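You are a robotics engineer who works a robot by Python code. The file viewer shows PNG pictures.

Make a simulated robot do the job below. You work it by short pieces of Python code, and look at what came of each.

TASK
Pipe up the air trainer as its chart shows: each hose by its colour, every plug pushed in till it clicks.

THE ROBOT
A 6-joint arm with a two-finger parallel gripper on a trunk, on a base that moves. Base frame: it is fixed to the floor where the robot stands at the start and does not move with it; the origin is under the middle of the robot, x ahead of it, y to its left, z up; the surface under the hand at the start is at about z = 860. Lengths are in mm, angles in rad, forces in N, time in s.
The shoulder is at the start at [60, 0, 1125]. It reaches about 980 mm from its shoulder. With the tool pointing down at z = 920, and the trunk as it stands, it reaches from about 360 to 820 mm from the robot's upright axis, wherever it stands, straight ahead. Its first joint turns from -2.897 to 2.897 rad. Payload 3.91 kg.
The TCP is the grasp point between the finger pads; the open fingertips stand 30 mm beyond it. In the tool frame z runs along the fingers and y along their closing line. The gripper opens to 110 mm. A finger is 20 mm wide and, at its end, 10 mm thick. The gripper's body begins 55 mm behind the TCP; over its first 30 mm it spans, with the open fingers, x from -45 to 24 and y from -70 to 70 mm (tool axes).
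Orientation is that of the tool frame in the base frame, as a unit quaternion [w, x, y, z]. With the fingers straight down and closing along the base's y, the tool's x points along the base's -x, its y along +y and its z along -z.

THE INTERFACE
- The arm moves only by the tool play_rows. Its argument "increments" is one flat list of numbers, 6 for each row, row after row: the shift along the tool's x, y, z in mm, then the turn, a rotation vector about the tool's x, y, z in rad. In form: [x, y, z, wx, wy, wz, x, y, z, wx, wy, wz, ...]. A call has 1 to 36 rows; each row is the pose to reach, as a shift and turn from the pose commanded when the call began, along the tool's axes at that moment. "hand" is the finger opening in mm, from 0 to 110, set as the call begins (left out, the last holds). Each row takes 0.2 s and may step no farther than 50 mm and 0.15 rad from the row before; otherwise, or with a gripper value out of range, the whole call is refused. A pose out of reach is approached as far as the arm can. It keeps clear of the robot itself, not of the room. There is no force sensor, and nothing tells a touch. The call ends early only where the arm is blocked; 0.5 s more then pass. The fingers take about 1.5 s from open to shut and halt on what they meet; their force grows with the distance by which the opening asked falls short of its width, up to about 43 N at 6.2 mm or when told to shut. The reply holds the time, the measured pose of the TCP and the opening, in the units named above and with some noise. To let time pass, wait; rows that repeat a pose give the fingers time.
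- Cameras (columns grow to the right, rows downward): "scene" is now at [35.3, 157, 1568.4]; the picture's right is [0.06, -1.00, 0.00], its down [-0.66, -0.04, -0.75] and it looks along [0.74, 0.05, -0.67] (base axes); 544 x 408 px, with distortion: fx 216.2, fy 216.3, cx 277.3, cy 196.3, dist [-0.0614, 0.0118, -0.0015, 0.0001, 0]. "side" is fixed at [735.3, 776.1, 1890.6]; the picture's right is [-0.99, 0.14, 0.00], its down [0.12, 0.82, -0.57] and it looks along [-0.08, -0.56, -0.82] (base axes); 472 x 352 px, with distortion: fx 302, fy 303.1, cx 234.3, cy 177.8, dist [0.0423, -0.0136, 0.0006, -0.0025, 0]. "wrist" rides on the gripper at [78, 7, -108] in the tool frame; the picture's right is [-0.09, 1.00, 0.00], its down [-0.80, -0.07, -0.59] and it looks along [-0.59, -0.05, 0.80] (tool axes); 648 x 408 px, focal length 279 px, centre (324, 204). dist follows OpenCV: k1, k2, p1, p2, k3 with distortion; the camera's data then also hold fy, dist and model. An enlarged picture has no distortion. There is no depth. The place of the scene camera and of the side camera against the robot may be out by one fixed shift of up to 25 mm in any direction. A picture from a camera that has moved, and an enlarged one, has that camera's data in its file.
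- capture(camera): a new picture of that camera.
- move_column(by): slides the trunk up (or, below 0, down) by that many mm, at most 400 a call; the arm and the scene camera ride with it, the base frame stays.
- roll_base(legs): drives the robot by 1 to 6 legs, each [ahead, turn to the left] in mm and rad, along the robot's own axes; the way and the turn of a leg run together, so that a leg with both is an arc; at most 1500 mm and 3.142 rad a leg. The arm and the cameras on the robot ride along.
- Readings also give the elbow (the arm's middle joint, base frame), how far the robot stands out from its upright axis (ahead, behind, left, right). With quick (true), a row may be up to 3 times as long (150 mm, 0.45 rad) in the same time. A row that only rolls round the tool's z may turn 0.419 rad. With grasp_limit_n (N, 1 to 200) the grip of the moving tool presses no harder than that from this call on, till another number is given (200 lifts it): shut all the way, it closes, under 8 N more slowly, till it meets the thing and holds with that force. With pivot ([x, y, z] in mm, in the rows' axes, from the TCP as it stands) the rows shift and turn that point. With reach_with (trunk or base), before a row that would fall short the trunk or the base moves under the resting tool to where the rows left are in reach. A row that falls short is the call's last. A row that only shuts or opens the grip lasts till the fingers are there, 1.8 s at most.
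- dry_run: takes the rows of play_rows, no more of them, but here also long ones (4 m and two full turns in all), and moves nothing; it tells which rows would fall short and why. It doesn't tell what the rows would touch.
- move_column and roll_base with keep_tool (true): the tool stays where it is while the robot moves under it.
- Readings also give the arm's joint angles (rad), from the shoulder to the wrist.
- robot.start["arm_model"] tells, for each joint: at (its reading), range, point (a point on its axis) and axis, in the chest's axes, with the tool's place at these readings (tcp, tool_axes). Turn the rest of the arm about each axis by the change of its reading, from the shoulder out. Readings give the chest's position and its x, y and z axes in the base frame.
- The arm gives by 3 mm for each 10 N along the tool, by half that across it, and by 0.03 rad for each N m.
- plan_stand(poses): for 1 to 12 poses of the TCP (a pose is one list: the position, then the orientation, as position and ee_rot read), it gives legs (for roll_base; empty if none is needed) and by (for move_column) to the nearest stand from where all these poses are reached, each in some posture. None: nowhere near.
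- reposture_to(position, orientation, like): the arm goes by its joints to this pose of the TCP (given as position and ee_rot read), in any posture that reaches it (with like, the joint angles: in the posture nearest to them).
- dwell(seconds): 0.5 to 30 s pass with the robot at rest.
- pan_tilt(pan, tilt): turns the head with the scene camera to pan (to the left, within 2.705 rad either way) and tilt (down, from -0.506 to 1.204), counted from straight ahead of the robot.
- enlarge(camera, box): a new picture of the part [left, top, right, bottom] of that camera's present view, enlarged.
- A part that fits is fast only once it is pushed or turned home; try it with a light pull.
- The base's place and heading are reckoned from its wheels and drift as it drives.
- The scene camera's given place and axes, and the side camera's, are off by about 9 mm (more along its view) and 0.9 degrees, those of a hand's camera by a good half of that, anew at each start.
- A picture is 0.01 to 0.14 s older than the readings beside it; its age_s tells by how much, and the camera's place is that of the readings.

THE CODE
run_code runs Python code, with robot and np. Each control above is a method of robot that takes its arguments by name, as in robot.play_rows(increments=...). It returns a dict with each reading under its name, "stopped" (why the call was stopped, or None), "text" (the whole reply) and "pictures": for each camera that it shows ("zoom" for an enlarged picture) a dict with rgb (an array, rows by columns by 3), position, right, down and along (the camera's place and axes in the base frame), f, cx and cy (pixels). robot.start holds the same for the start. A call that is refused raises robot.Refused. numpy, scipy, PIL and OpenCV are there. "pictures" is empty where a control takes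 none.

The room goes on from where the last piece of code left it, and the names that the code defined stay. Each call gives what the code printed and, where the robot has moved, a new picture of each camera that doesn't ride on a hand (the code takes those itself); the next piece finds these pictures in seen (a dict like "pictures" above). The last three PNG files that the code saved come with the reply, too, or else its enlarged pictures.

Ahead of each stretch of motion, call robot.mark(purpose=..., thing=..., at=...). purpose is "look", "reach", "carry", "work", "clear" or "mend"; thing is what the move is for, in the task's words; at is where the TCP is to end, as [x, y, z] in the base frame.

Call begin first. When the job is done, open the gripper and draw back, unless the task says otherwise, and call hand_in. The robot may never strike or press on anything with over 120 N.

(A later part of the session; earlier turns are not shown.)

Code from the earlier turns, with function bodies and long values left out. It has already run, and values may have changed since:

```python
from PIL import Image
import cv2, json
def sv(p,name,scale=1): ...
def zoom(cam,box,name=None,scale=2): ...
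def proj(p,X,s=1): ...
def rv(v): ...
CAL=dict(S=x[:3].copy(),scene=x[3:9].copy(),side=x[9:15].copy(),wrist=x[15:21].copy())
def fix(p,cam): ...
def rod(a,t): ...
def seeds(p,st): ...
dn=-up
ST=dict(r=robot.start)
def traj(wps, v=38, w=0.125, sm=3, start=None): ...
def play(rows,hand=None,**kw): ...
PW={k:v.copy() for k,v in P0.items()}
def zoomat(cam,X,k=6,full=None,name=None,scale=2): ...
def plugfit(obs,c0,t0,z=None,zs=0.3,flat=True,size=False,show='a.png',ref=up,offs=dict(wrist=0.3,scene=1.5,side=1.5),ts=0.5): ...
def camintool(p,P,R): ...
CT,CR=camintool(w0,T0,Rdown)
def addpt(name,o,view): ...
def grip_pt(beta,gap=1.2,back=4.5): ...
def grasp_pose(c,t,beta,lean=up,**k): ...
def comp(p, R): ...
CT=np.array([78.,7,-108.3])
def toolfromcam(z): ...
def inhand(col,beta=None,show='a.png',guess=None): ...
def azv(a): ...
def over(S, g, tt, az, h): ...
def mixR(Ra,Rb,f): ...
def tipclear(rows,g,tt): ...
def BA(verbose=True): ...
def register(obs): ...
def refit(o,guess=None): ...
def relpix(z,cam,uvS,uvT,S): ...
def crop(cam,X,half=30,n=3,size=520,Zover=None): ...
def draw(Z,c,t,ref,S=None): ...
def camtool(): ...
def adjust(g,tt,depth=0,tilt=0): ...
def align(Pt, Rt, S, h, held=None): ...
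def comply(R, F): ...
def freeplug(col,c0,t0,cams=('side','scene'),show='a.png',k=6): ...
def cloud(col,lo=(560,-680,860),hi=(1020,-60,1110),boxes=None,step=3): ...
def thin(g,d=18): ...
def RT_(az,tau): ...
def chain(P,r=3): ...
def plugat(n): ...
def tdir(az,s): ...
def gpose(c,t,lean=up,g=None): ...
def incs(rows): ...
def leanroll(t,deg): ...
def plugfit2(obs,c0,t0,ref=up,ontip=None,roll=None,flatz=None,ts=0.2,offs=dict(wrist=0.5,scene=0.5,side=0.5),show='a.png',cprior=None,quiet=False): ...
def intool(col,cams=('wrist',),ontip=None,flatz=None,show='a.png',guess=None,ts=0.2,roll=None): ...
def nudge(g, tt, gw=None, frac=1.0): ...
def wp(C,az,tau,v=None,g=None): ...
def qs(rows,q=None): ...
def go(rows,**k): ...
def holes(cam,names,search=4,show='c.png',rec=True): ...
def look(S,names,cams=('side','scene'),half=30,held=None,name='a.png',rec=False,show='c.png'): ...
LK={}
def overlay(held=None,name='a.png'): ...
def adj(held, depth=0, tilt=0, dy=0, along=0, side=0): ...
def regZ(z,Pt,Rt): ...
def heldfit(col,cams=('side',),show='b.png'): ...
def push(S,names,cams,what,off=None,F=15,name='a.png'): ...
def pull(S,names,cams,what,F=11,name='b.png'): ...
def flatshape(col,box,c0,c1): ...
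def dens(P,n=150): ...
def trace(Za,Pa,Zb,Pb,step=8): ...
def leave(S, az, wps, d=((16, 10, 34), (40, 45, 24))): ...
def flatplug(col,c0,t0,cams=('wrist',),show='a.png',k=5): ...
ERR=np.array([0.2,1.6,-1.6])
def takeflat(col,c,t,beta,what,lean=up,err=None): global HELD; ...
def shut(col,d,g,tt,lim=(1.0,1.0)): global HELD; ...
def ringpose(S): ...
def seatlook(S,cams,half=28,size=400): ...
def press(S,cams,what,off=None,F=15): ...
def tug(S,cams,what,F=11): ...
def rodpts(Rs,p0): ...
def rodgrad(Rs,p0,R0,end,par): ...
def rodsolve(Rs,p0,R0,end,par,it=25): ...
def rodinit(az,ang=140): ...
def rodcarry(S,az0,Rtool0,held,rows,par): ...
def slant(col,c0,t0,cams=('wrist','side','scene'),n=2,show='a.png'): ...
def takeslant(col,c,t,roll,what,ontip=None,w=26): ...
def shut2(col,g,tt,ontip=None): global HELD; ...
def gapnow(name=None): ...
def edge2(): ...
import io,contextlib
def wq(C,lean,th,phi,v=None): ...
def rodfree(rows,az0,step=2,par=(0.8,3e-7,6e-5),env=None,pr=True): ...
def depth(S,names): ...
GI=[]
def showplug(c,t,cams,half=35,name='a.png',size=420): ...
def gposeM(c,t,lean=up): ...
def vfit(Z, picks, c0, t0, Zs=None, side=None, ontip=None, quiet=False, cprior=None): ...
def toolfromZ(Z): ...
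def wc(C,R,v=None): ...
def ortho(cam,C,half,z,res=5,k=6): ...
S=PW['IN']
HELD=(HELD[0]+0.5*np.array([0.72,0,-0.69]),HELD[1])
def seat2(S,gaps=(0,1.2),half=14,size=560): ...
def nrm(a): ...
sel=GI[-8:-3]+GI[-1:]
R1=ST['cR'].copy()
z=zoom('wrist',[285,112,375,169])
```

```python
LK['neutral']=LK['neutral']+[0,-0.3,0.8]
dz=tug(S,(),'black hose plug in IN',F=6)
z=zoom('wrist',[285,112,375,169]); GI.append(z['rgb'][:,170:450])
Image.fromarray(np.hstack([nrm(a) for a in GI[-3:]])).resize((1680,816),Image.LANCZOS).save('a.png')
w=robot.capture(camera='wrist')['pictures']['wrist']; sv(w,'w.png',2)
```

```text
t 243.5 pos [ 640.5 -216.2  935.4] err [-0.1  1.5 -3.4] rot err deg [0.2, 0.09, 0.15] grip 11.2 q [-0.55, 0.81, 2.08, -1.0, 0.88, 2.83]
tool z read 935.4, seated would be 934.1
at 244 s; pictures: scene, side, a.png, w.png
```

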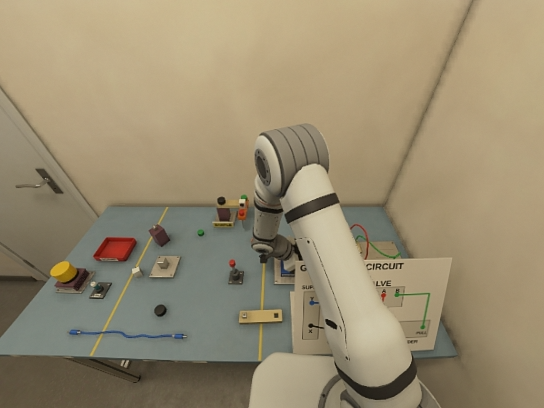

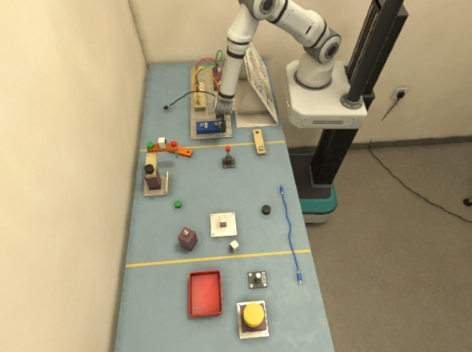

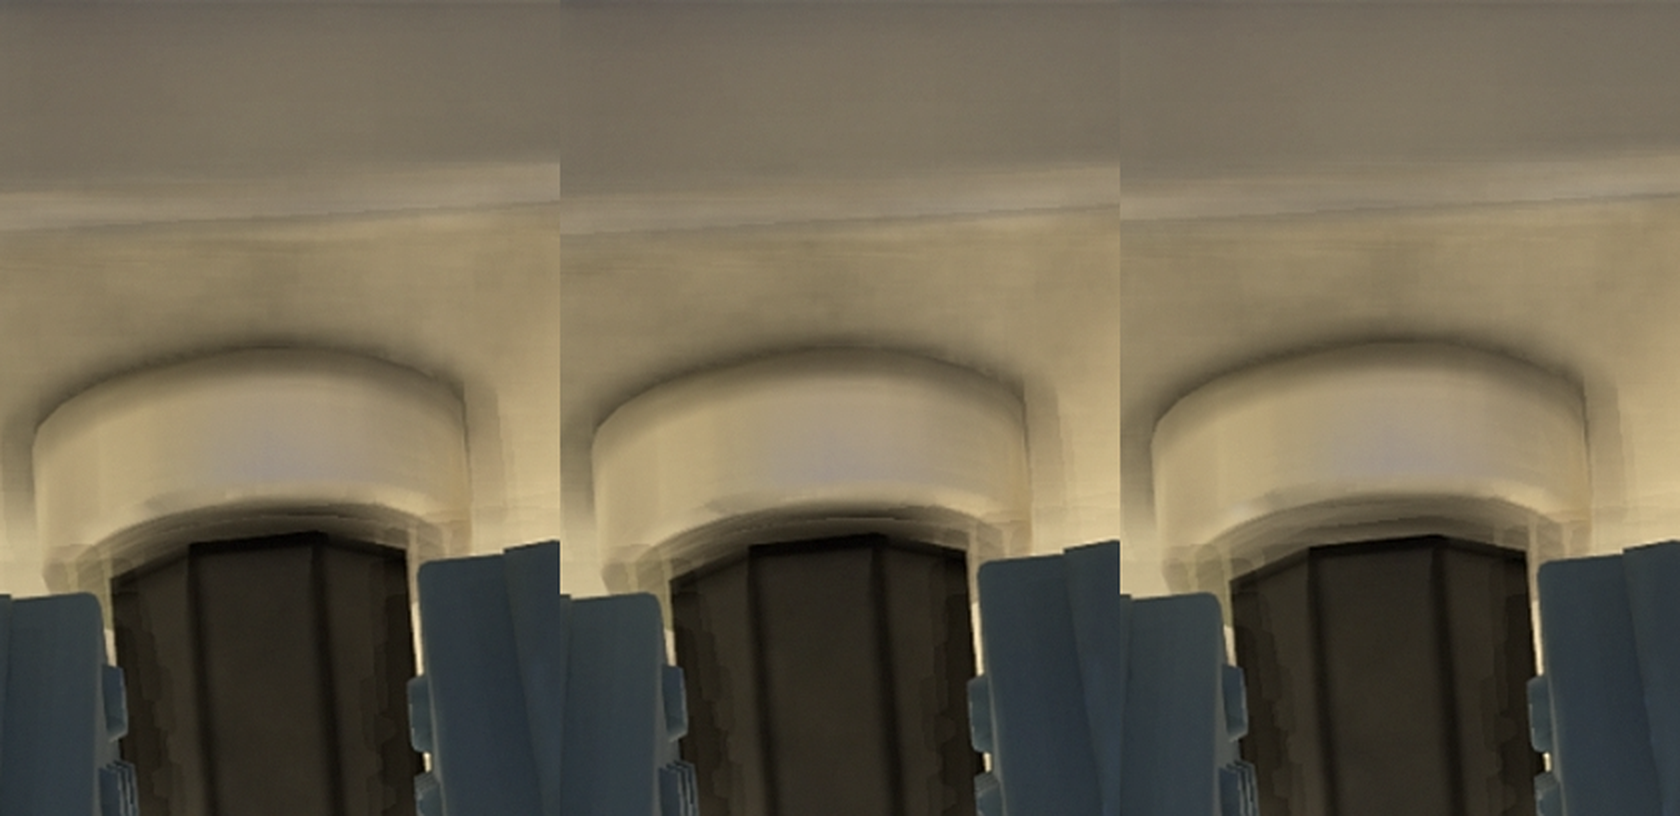

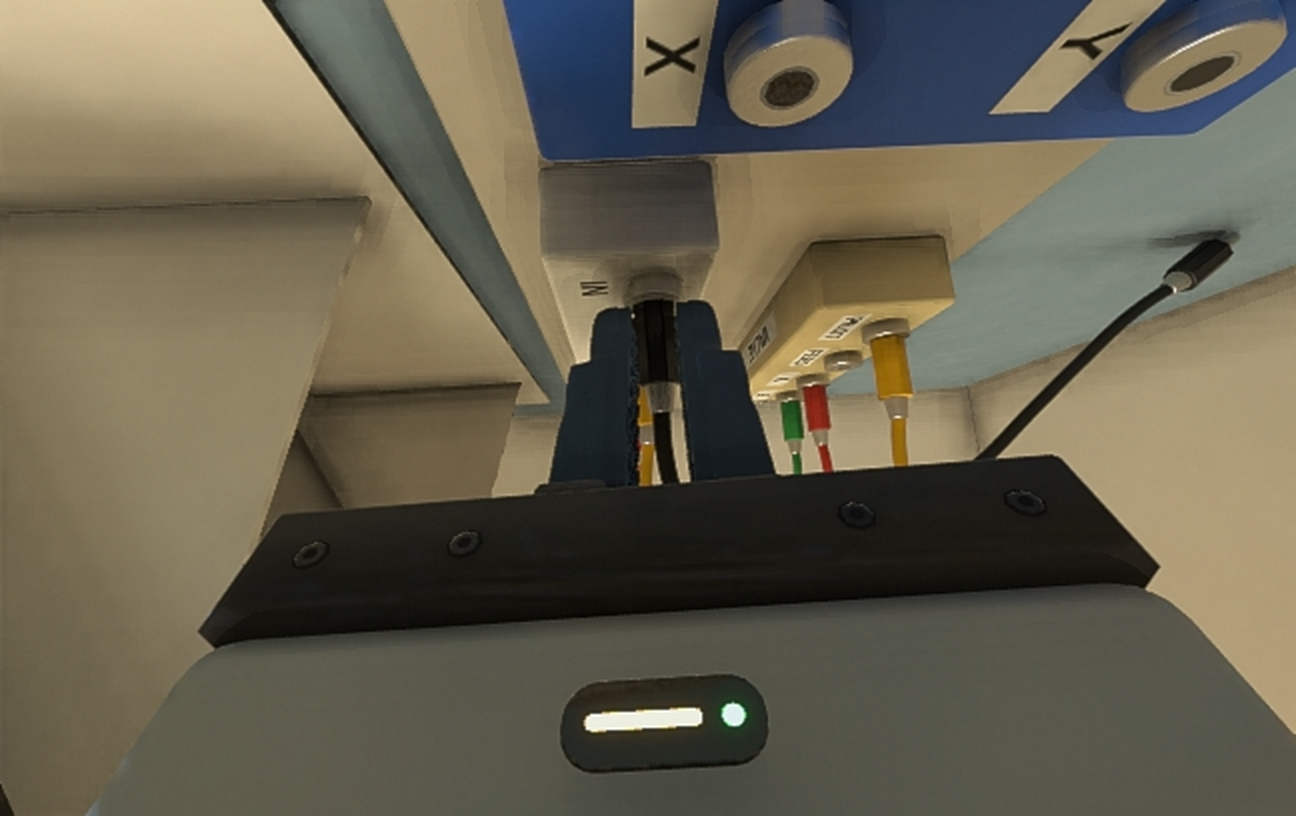

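```python
o=holes('wrist',['X','Y','FEED'],show=None,rec=False); Pt,Rt=register(o); print(Pt+Rt@(HELD[0]+25*HELD[1])-S)
def ringview(names,Pt,Rt,half=14,size=400,cam='wrist'):
    top=[];bot=[]; an=np.linspace(0,2*np.pi,50)[:,None]; circ=np.cos(an)*[1,0,0]+np.sin(an)*[0,1,0]
    for n in names:
        X=PW[n]; z=zoomat(cam,X,6 if cam!='wrist' else 8); Z=fix(z,cam)
        if cam=='wrist': R=Rt@CR@rv(CAL['wrist'][3:]); Z.update(position=Pt+Rt@(CT+CR@CAL['wrist'][:3]),right=R[:,0],down=R[:,1],along=R[:,2])
        uv=proj(Z,X+[0,0,2]); kk=z['f']/((X-Z['position'])@Z['along']); sc=size/(2*half*kk); M=np.array([[sc,0,size/2-sc*uv[0]],[0,sc,size/2-sc*uv[1]]])
        Z.update(f=Z['f']*sc,cx=Z['cx']*sc+M[0,2],cy=Z['cy']*sc+M[1,2],rgb=nrm(cv2.warpAffine(z['rgb'],M,(size,size),flags=cv2.INTER_CUBIC)))
        im=draw(Z,X+[0,0,11.3],dn,np.array([1.,0,0]))
        for h in (-0.6,-6.6):
            for u,v in proj(Z,X+[0,0,h]+9*circ): cv2.circle(im,(int(round(u)),int(round(v))),1,(0,255,0),-1)
        cv2.putText(im,n,(5,20),0,0.7,(255,0,0),2); top.append(Z['rgb']); bot.append(im)
    return np.vstack([np.hstack(top),np.hstack(bot)])
Image.fromarray(ringview(['IN','PILOT','A','B'],Pt,Rt)).save('a.png')
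```

```text
X off [-1.4  0.4] dia [4.7 7.5] exp [4.6 7.6] ok
Y off [-2.   0.3] dia [ 3.1 10.5] exp [ 3.2 10.7] ok
FEED off [  8.3 -18. ] dia [ 8.6 15.1] exp [1.4 7.4] REJECT
registered tool [ 640.3 -215.3  934.9] cmd [ 640.6 -217.7  938.8] read [ 640.5 -216.2  935.4] cost 1.4
[  0.2  -0.  -12.9]
at 244 s; pictures: a.png
```

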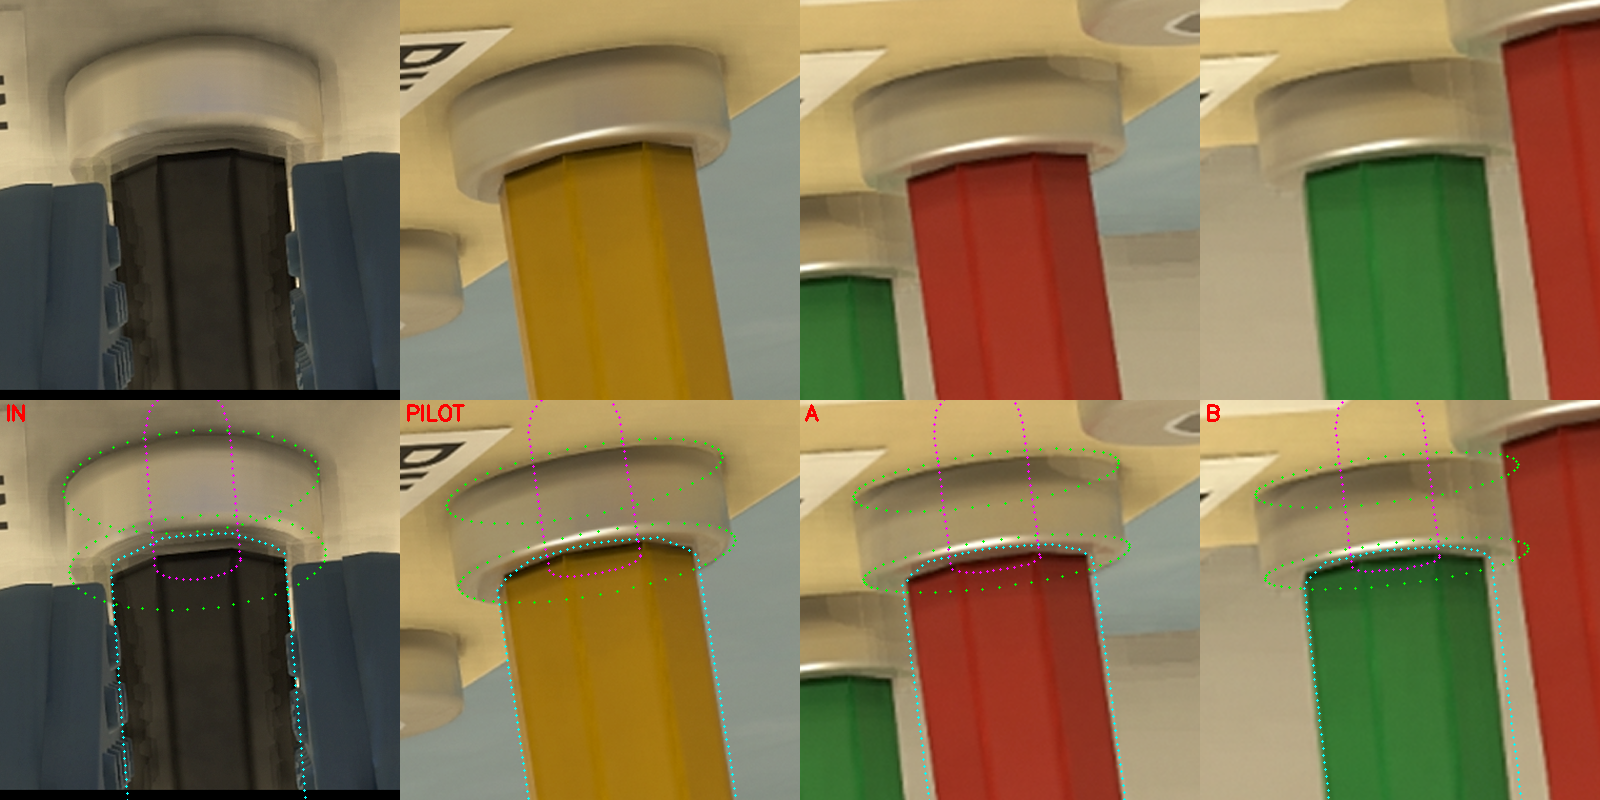

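```python
R1=ST['cR'].copy(); robot.mark(purpose='work',thing='black hose plug into IN',at=(LK['neutral']+ERR).round().tolist())
R2=rod([1,0,0],np.radians(1.3))@R1
play(traj([(LK['neutral']+comply(R1,36)+[0,0.3,-0.8],R2,3)],sm=1))
z=zoom('wrist',[285,112,375,169]); GI.append(z['rgb'][:,170:450])
Image.fromarray(np.hstack([nrm(a) for a in GI[-3:]])).resize((1680,816),Image.LANCZOS).save('a.png')
o=holes('wrist',['X','Y'],show=None,rec=False); Pt,Rt=register(o); print(Pt+Rt@(HELD[0]+25*HELD[1])-S,(Rt@HELD[1]).round(3).tolist())
```

```text
t 244.7 pos [ 640.1 -216.2  935.3] err [-0.6  4.4  6.8] rot err deg [-0.96, -0.35, 0.15] grip 11.2 q [-0.55, 0.82, 2.08, -1.01, 0.88, 2.84]
X off [ 0.3 -1. ] dia [4.7 7.5] exp [4.7 7.6] ok
Y off [ 1.1 -1. ] dia [ 3.1 10.6] exp [ 3.2 10.7] ok
registered tool [ 640.  -215.4  935. ] cmd [ 640.7 -220.6  928.5] read [ 640.1 -216.2  935.3] cost 0.4
[  0.3  -0.1 -12.8] [0.011, 0.005, -1.0]
at 245 s; pictures: scene, side, a.png
```

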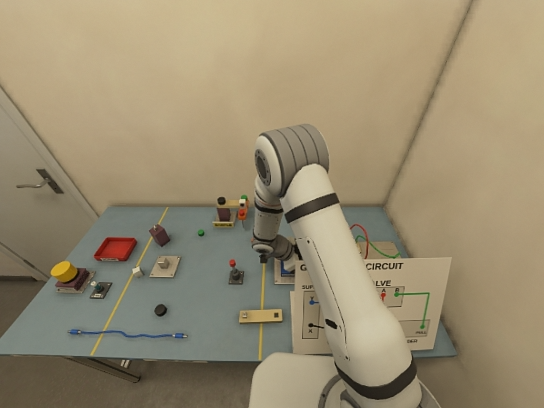

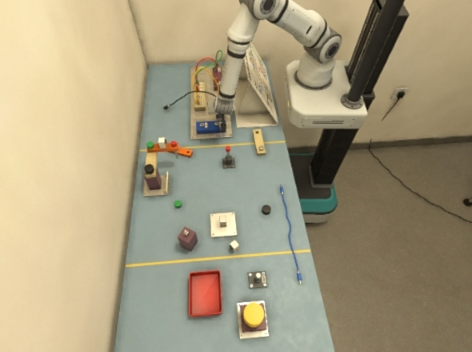

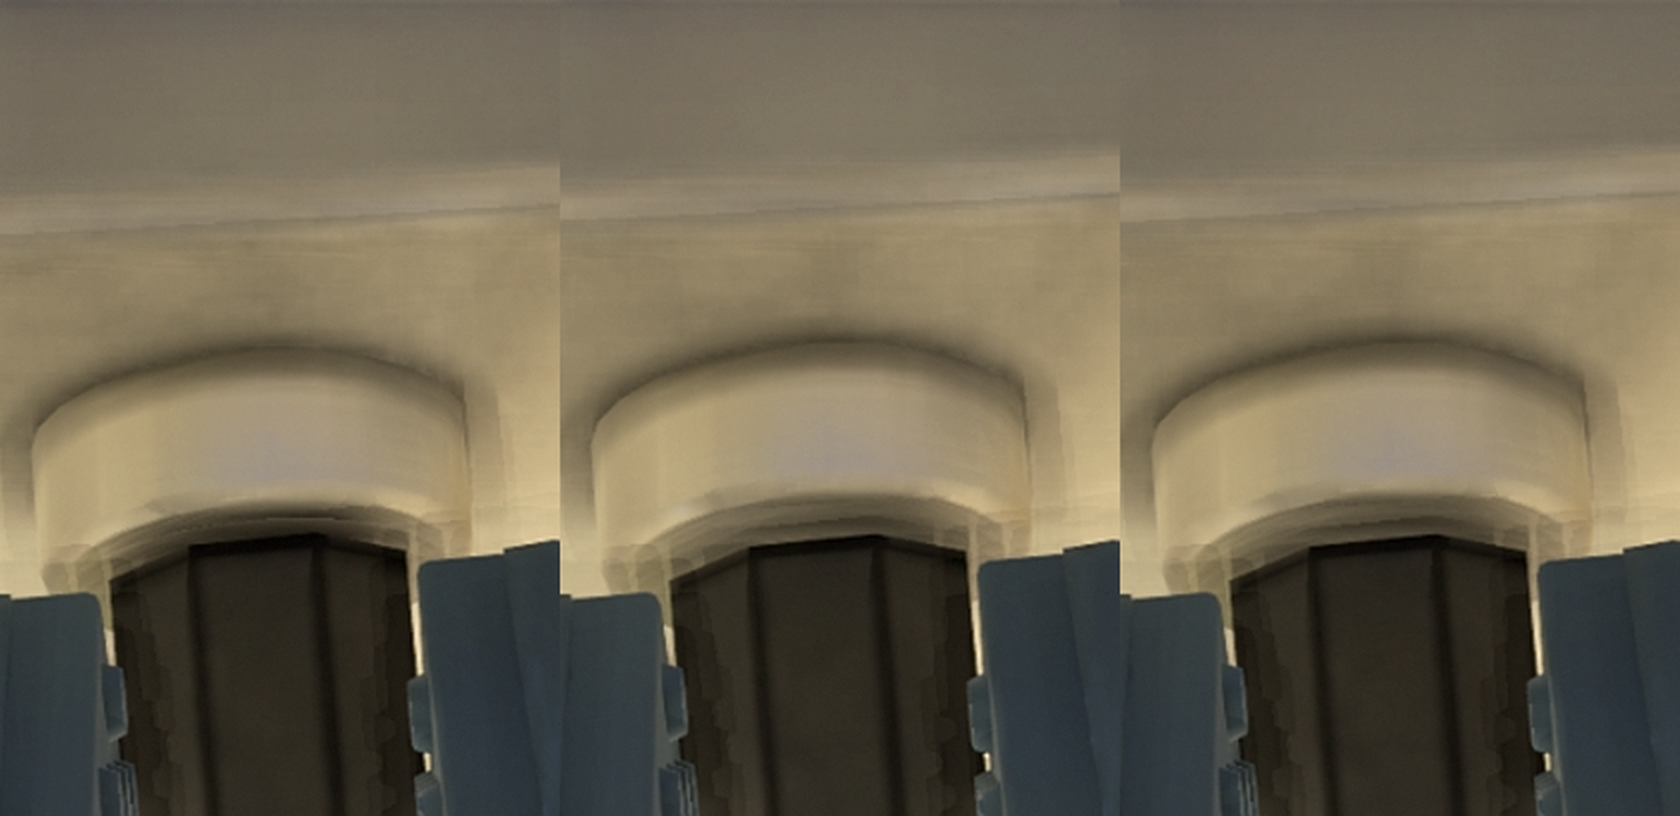

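```python
R3=rod([1,0,0],np.radians(1.8))@R1
play(traj([(LK['neutral']+comply(R1,54)+[0,0.3,-0.8],R3,2.5)],sm=1))
z=zoom('wrist',[285,112,375,169]); GI.append(z['rgb'][:,170:450])
Image.fromarray(np.hstack([nrm(a) for a in [GI[7]]+GI[-2:]])).resize((1680,816),Image.LANCZOS).save('a.png')
o=holes('wrist',['X','Y'],show=None,rec=False); Pt,Rt=register(o); print(Pt+Rt@(HELD[0]+25*HELD[1])-S,(Rt@HELD[1]).round(3).tolist())
```

```text
t 245.6 pos [ 639.6 -216.4  933.1] err [-1.2  5.5  8.7] rot err deg [-1.31, -0.41, -0.0] grip 11.3 q [-0.54, 0.82, 2.07, -1.0, 0.87, 2.84]
X off [ 1.3 -1. ] dia [4.6 7.5] exp [4.7 7.5] ok
Y off [ 1.6 -1. ] dia [ 3.  10.5] exp [ 3.2 10.7] ok
registered tool [ 640.3 -216.2  932. ] cmd [ 640.8 -221.9  924.4] read [ 639.6 -216.4  933.1] cost 1.4
[  0.4  -0.6 -16. ] [0.01, 0.011, -1.0]
at 246 s; pictures: scene, side, a.png
```

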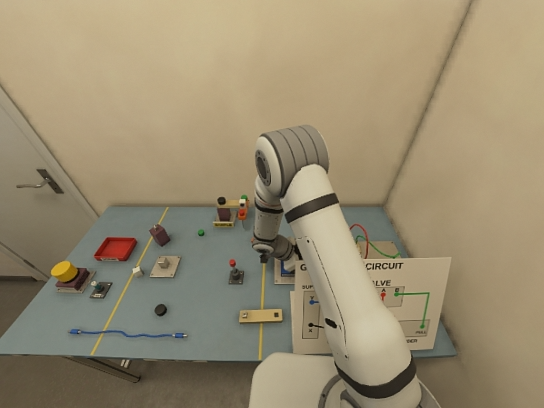

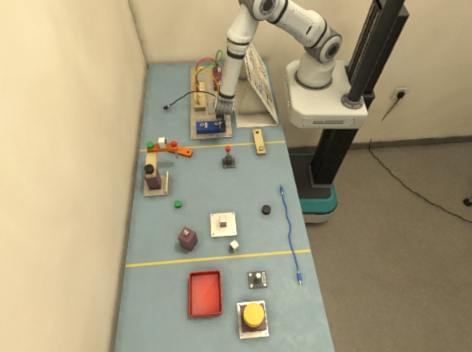

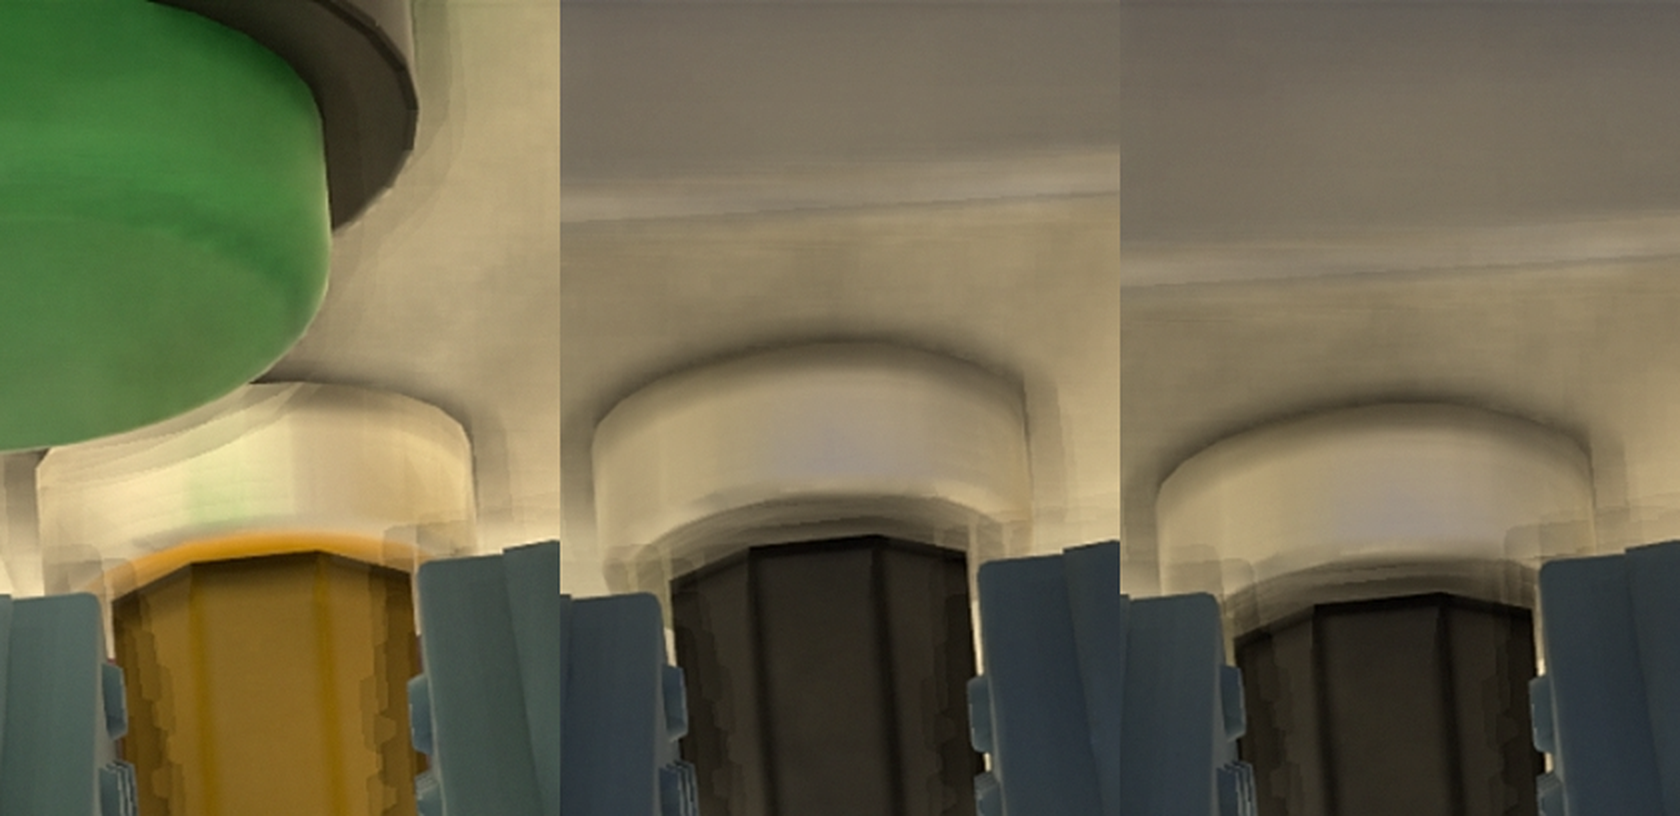

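```python
HELD=(HELD[0]-2.8*HELD[1],HELD[1]); LK['neutral']=LK['neutral']+[0,0,-2.8]
def state(names=('X','Y'),ref=None):
    with contextlib.redirect_stdout(io.StringIO()):
        o=holes('wrist',list(names),show=None,rec=False); Pt,Rt=register(o)
    z=zoom('wrist',[285,112,375,169]); GI.append(z['rgb'][:,170:450])
    print('tip-S',(Pt+Rt@(HELD[0]+25*HELD[1])-S).round(2).tolist(),'axis',(Rt@HELD[1]).round(3).tolist(),'true-cmd',(Pt-ST['cp']).round(2).tolist()); return Pt,Rt
robot.mark(purpose='work',thing='black hose plug in IN, pull to check',at=(LK['neutral']+ERR).round().tolist())
play(traj([(LK['neutral'],R1,5),(LK['neutral']-comply(R1,20),rod([1,0,0],np.radians(-0.5))@R1,3)],sm=1)); state()
Image.fromarray(np.hstack([nrm(a) for a in GI[-3:]])).resize((1680,816),Image.LANCZOS).save('a.png')
```

```text
t 247.1 pos [ 641.1 -216.1  936.7] err [ 0.5  0.6 -2.5] rot err deg [0.84, -0.05, 0.03] grip 11.2 q [-0.55, 0.81, 2.08, -1.0, 0.88, 2.83]
tip-S [0.34, -0.75, -9.46] axis [0.004, 0.006, -1.0] true-cmd [-0.21, 0.59, -3.67]
at 247 s; pictures: scene, side, a.png
```

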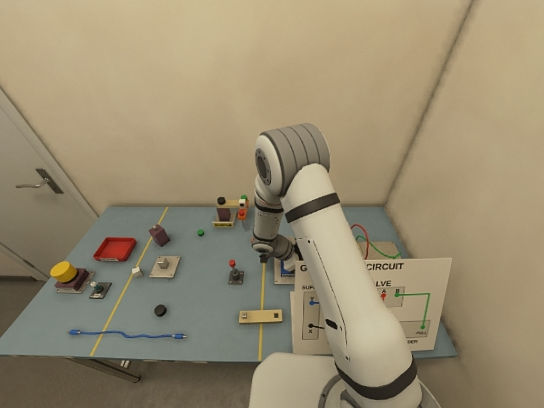

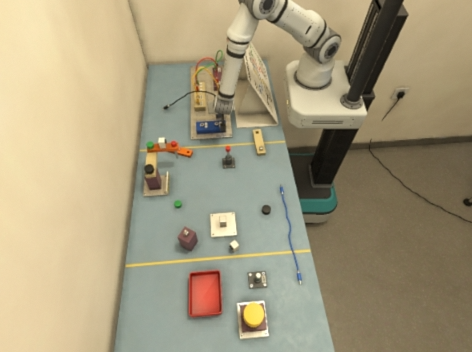

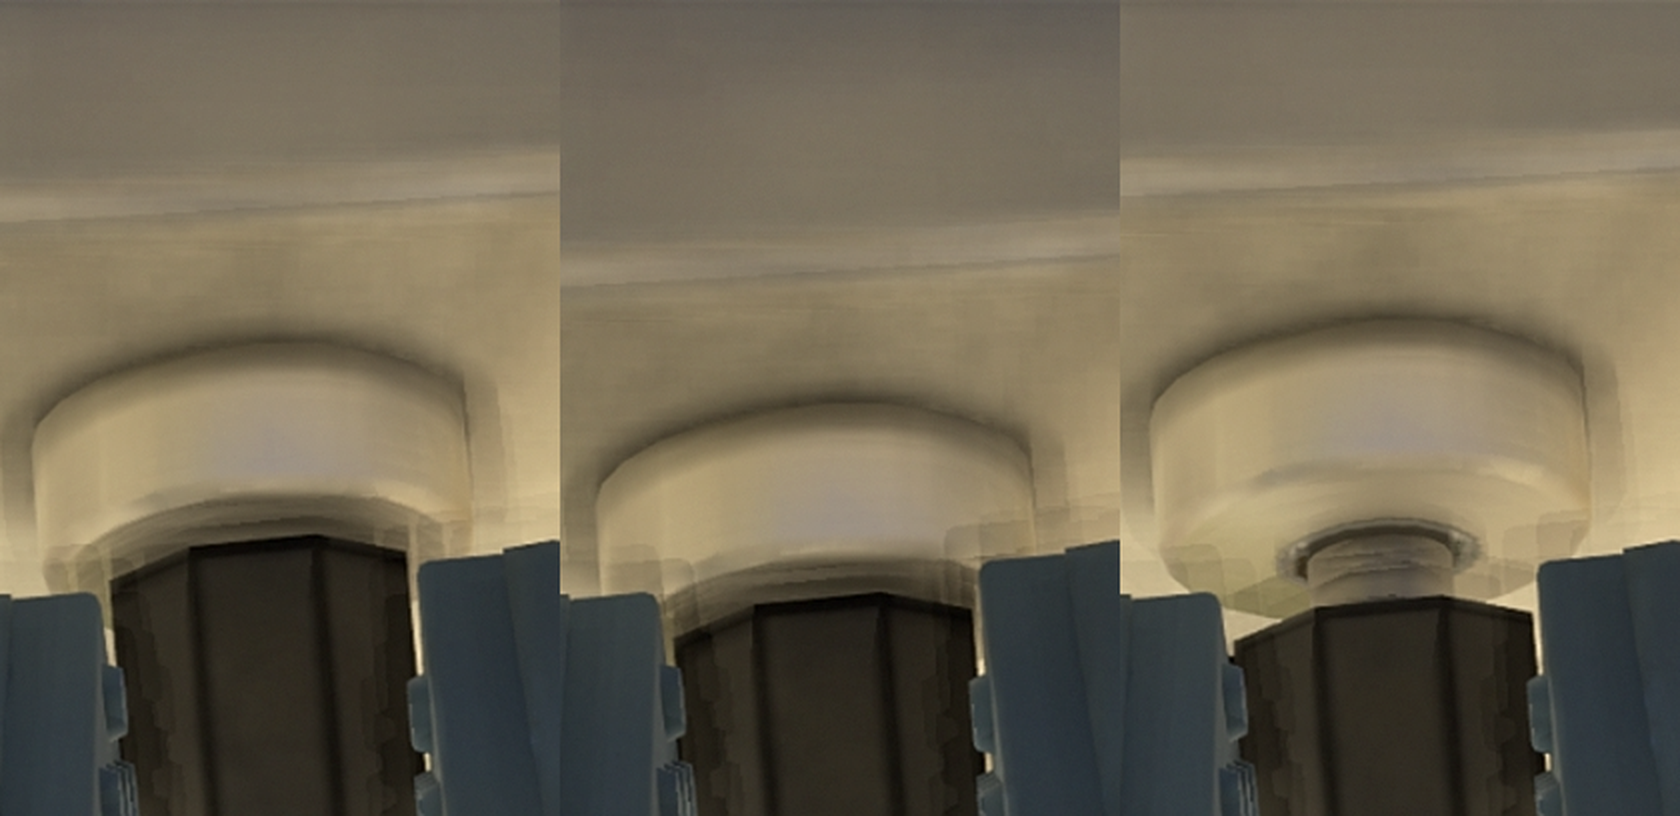

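```python
robot.mark(purpose='mend',thing='black hose plug, lift clear of IN',at=(LK['neutral']+ERR+[0,0,21]).round().tolist())
play(traj([(LK['neutral']+[0,0,21],R1,7)],sm=1))
Pt,Rt=look(S,['IN','FEED','X'],cams=(),half=28)
```

```text
t 248.2 pos [ 641.  -216.8  954.6] err [ 0.4  1.4 -1.1] rot err deg [-0.02, -0.2, 0.09] grip 11.2 q [-0.55, 0.77, 2.09, -0.98, 0.9, 2.8]
IN off [-0.8 -1.9] dia [3.3 7. ] exp [3.3 7. ] ok
FEED off [ 0.2 -3.5] dia [1.9 7.2] exp [1.9 7.4] ok
registered tool [ 641.  -217.5  953.7] cmd [ 640.6 -218.2  955.7] read [ 641.  -216.8  954.6] cost 1.0
tip - socket [ 1.2 -2.5  8.9] axis [0.009, -0.001, -1.0]
at 248 s; pictures: scene, side, c.png, a.png
```

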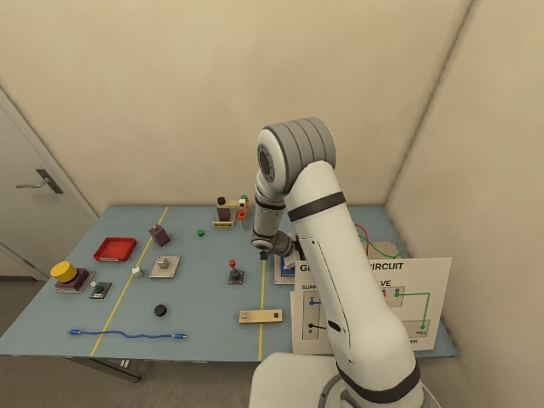

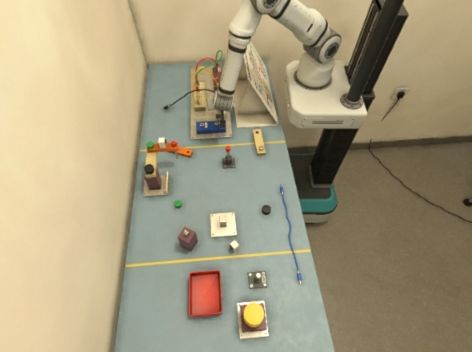

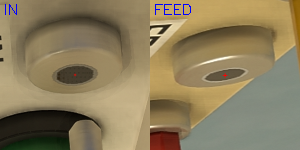

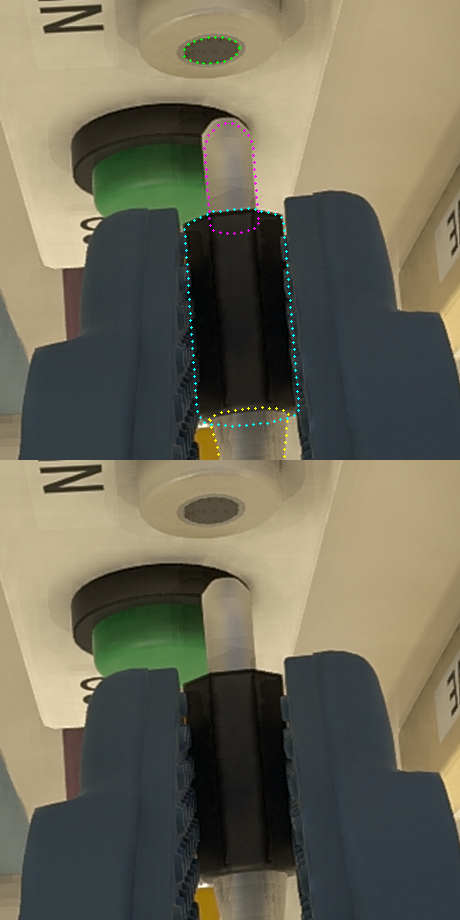

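```python
HELD=(HELD[0]+0.3*HELD[1],HELD[1])
dz=press(S,(),'black hose plug into IN',off=(0.4,-1.0),F=28); state()
Image.fromarray(np.hstack([nrm(a) for a in [GI[7],GI[-3],GI[-1]]])).resize((1680,816),Image.LANCZOS).save('a.png')
```

```text
t 250.2 pos [ 639.8 -215.4  933. ] err [-0.5  3.9  5.9] rot err deg [-0.85, -0.41, 0.26] grip 11.2 q [-0.55, 0.83, 2.07, -1.01, 0.89, 2.85]
tool z read 933.0, seated would be 931.1
tip-S [0.21, -0.53, -13.26] axis [0.011, -0.013, -1.0] true-cmd [-0.37, 4.19, 4.49]
at 250 s; pictures: scene, side, a.png
```

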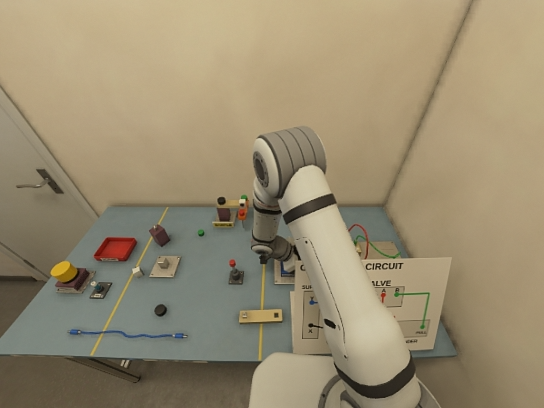

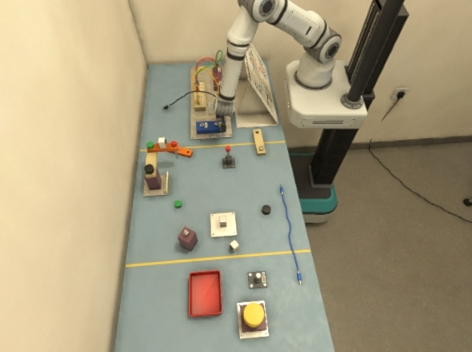

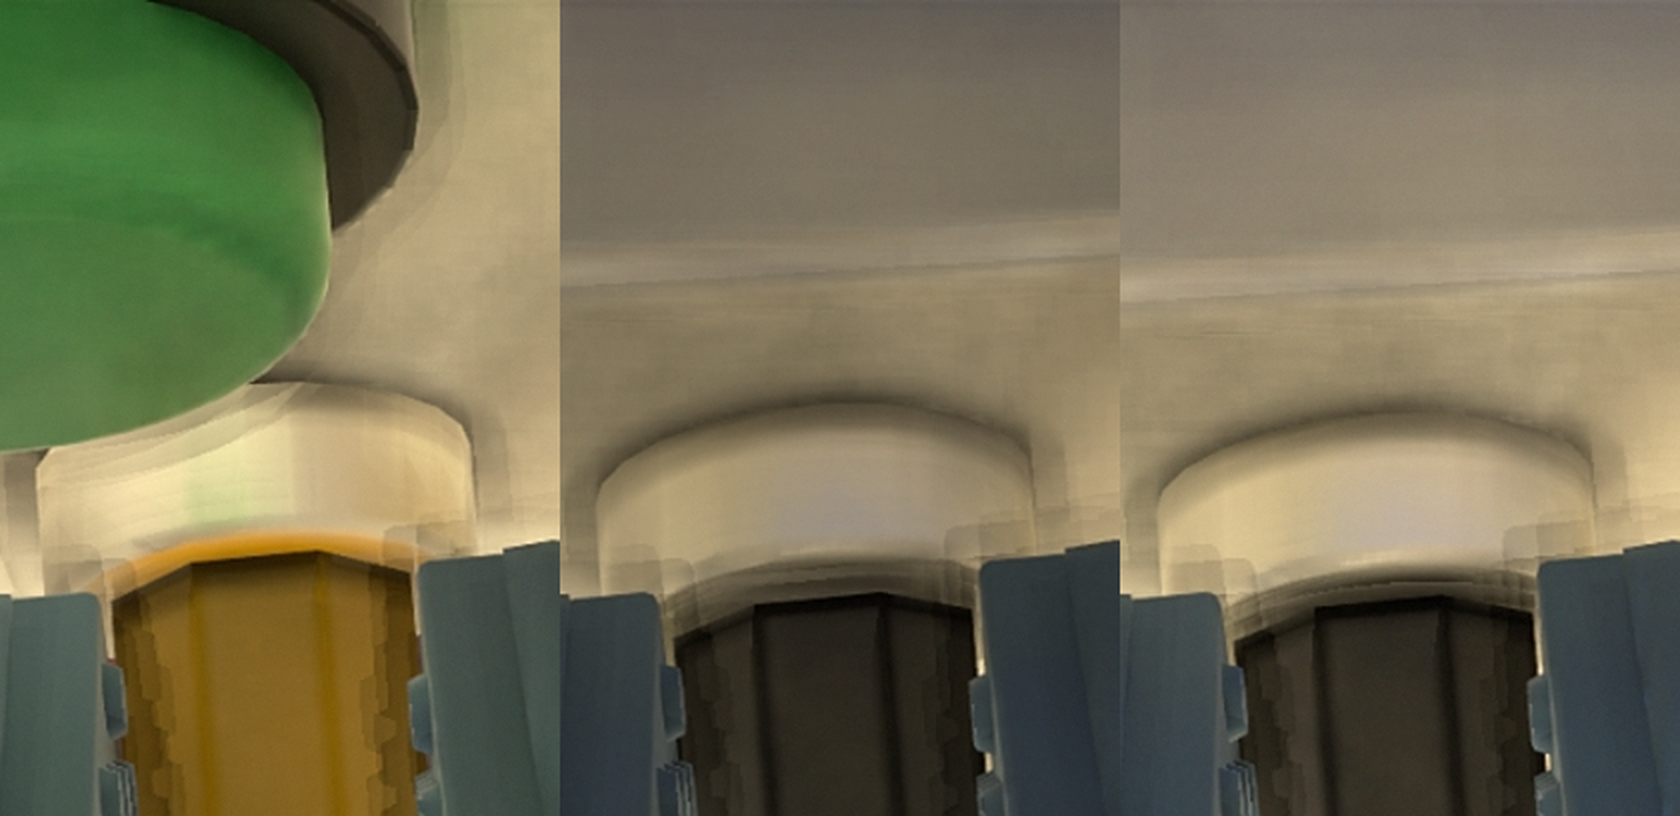

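```python
N=LK['neutral']; P1=N+comply(R1,30); piv=R1@(HELD[0]+18*HELD[1])
rows=[]
for a,amp in [(0,1.0),(60,1.6),(120,1.6),(180,1.6),(240,1.6),(300,1.6),(360,1.2),(0,0)]:
    dR=rv(np.radians(amp)*azv(a+90)+np.radians([0.7,0,0])); rows.append((P1+piv-dR@piv+[0,-0.28,0],dR@R1))
robot.mark(purpose='work',thing='black hose plug into IN',at=(N+ERR).round().tolist())
play(rows); state()
Image.fromarray(np.hstack([nrm(a) for a in [GI[7],GI[-2],GI[-1]]])).resize((1680,816),Image.LANCZOS).save('a.png')
```

```text
t 252.2 pos [ 639.6 -215.7  933.2] err [-0.7  4.4  6.3] rot err deg [-0.75, -0.48, 0.29] grip 11.2 q [-0.55, 0.82, 2.07, -1.01, 0.88, 2.85]
tip-S [0.19, -0.28, -13.5] axis [0.012, 0.001, -1.0] true-cmd [-0.5, 4.73, 4.74]
at 252 s; pictures: scene, side, a.png
```

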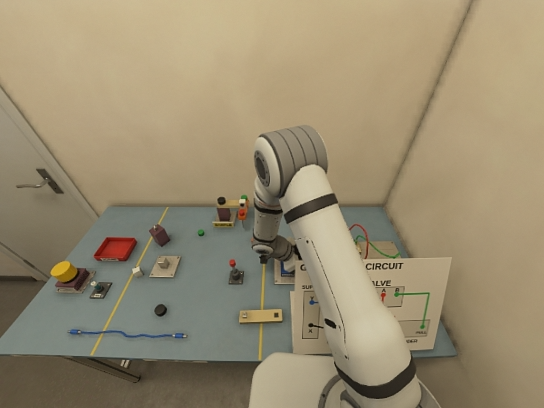

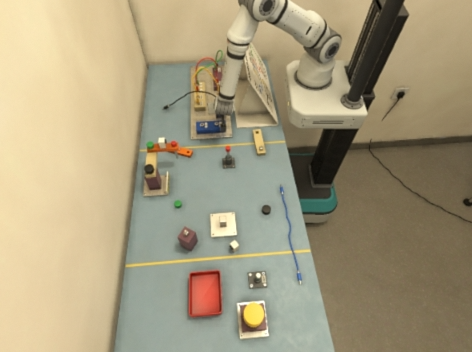

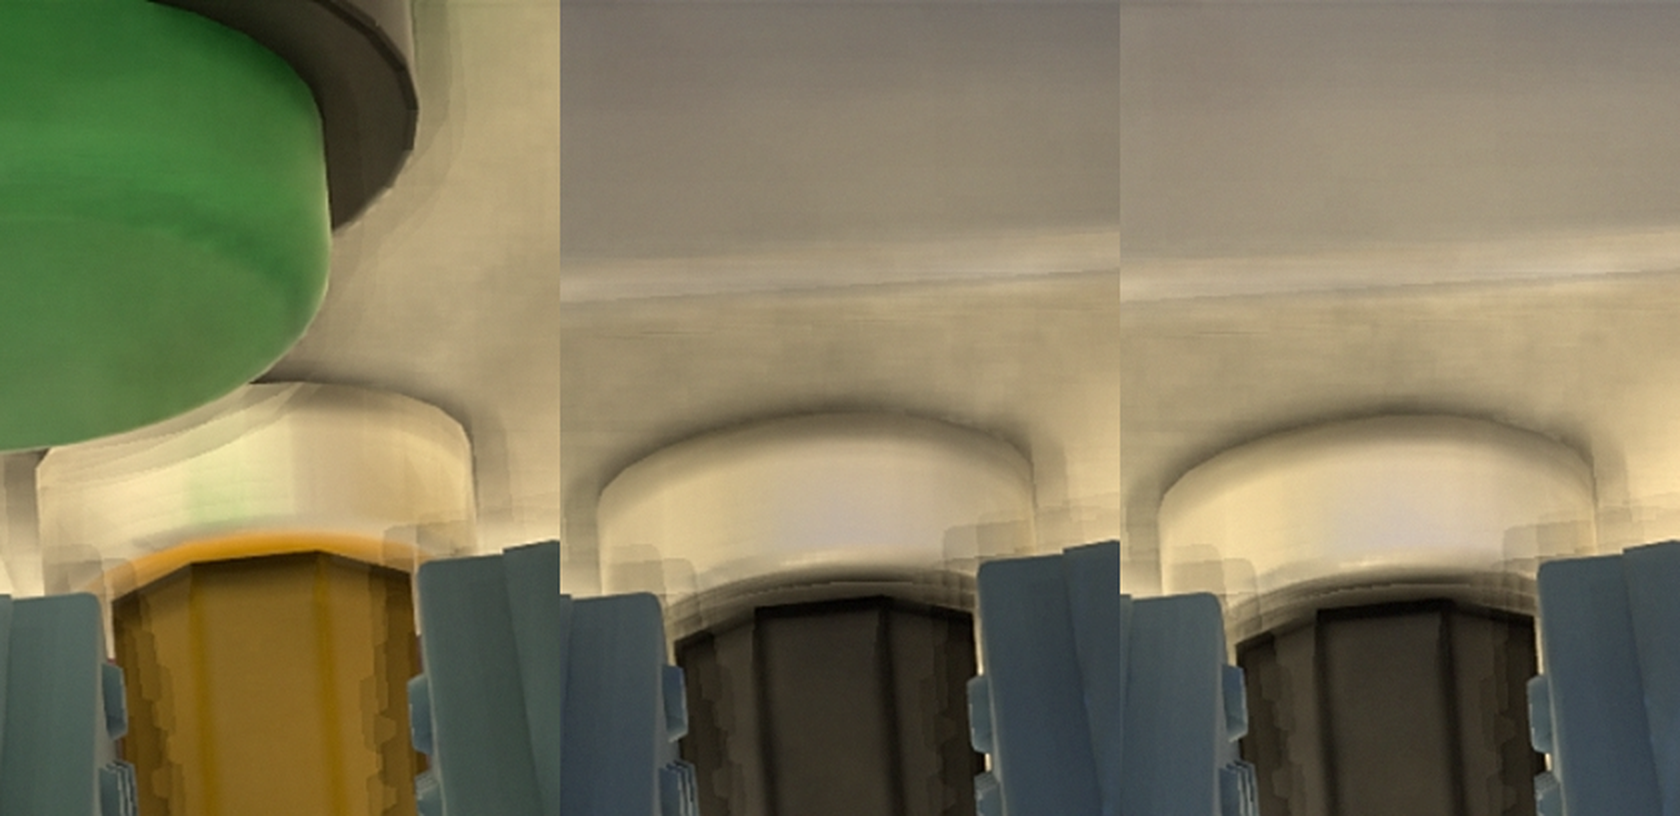

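```python
N=ST['cp']+np.array([-0.5,4.7,4.7])-np.array([-0.2,2.2,-2.2]); LK['neutral']=N; Rn=rod([1,0,0],np.radians(0.1))@R1; print(N)
play(traj([(N,Rn,3)],sm=1)); state()
Zg=crop('wrist',S+[0,0,12],22,size=700)
robot.mark(purpose='clear',thing='black hose plug in IN',at=(N+ERR).round().tolist())
play([(N,Rn)],hand=24); Pt,Rt=state()
Zo=crop('wrist',S+[0,0,12],22,size=700)
Image.fromarray(np.hstack([nrm(a) for a in GI[-3:]])).resize((1680,816),Image.LANCZOS).save('a.png')
Image.fromarray(np.hstack([nrm(Zg['rgb']),nrm(Zo['rgb'])])).save('b.png')
Image.fromarray(ringview(['IN','PILOT','A','B'],Pt,Rt)).save('c.png')
```

```text
[ 640.  -217.6  933.8]
t 253.1 pos [ 640.  -215.7  933.3] err [-0.   1.9 -0.5] rot err deg [0.13, -0.15, -0.01] grip 11.2 q [-0.55, 0.82, 2.07, -1.0, 0.88, 2.84]
tip-S [0.02, -0.11, -13.26] axis [0.005, 0.003, -1.0] true-cmd [0.06, 2.3, -1.85]
t 253.7 pos [ 640.2 -214.7  932.9] err [ 0.2  2.9 -0.9] rot err deg [0.06, -0.08, -0.04] grip 24.0 q [-0.55, 0.82, 2.07, -1.0, 0.88, 2.84]
tip-S [0.05, -1.13, -13.22] axis [0.003, 0.003, -1.0] true-cmd [0.16, 1.27, -1.81]
at 254 s; pictures: scene, side, a.png, b.png, c.png
```

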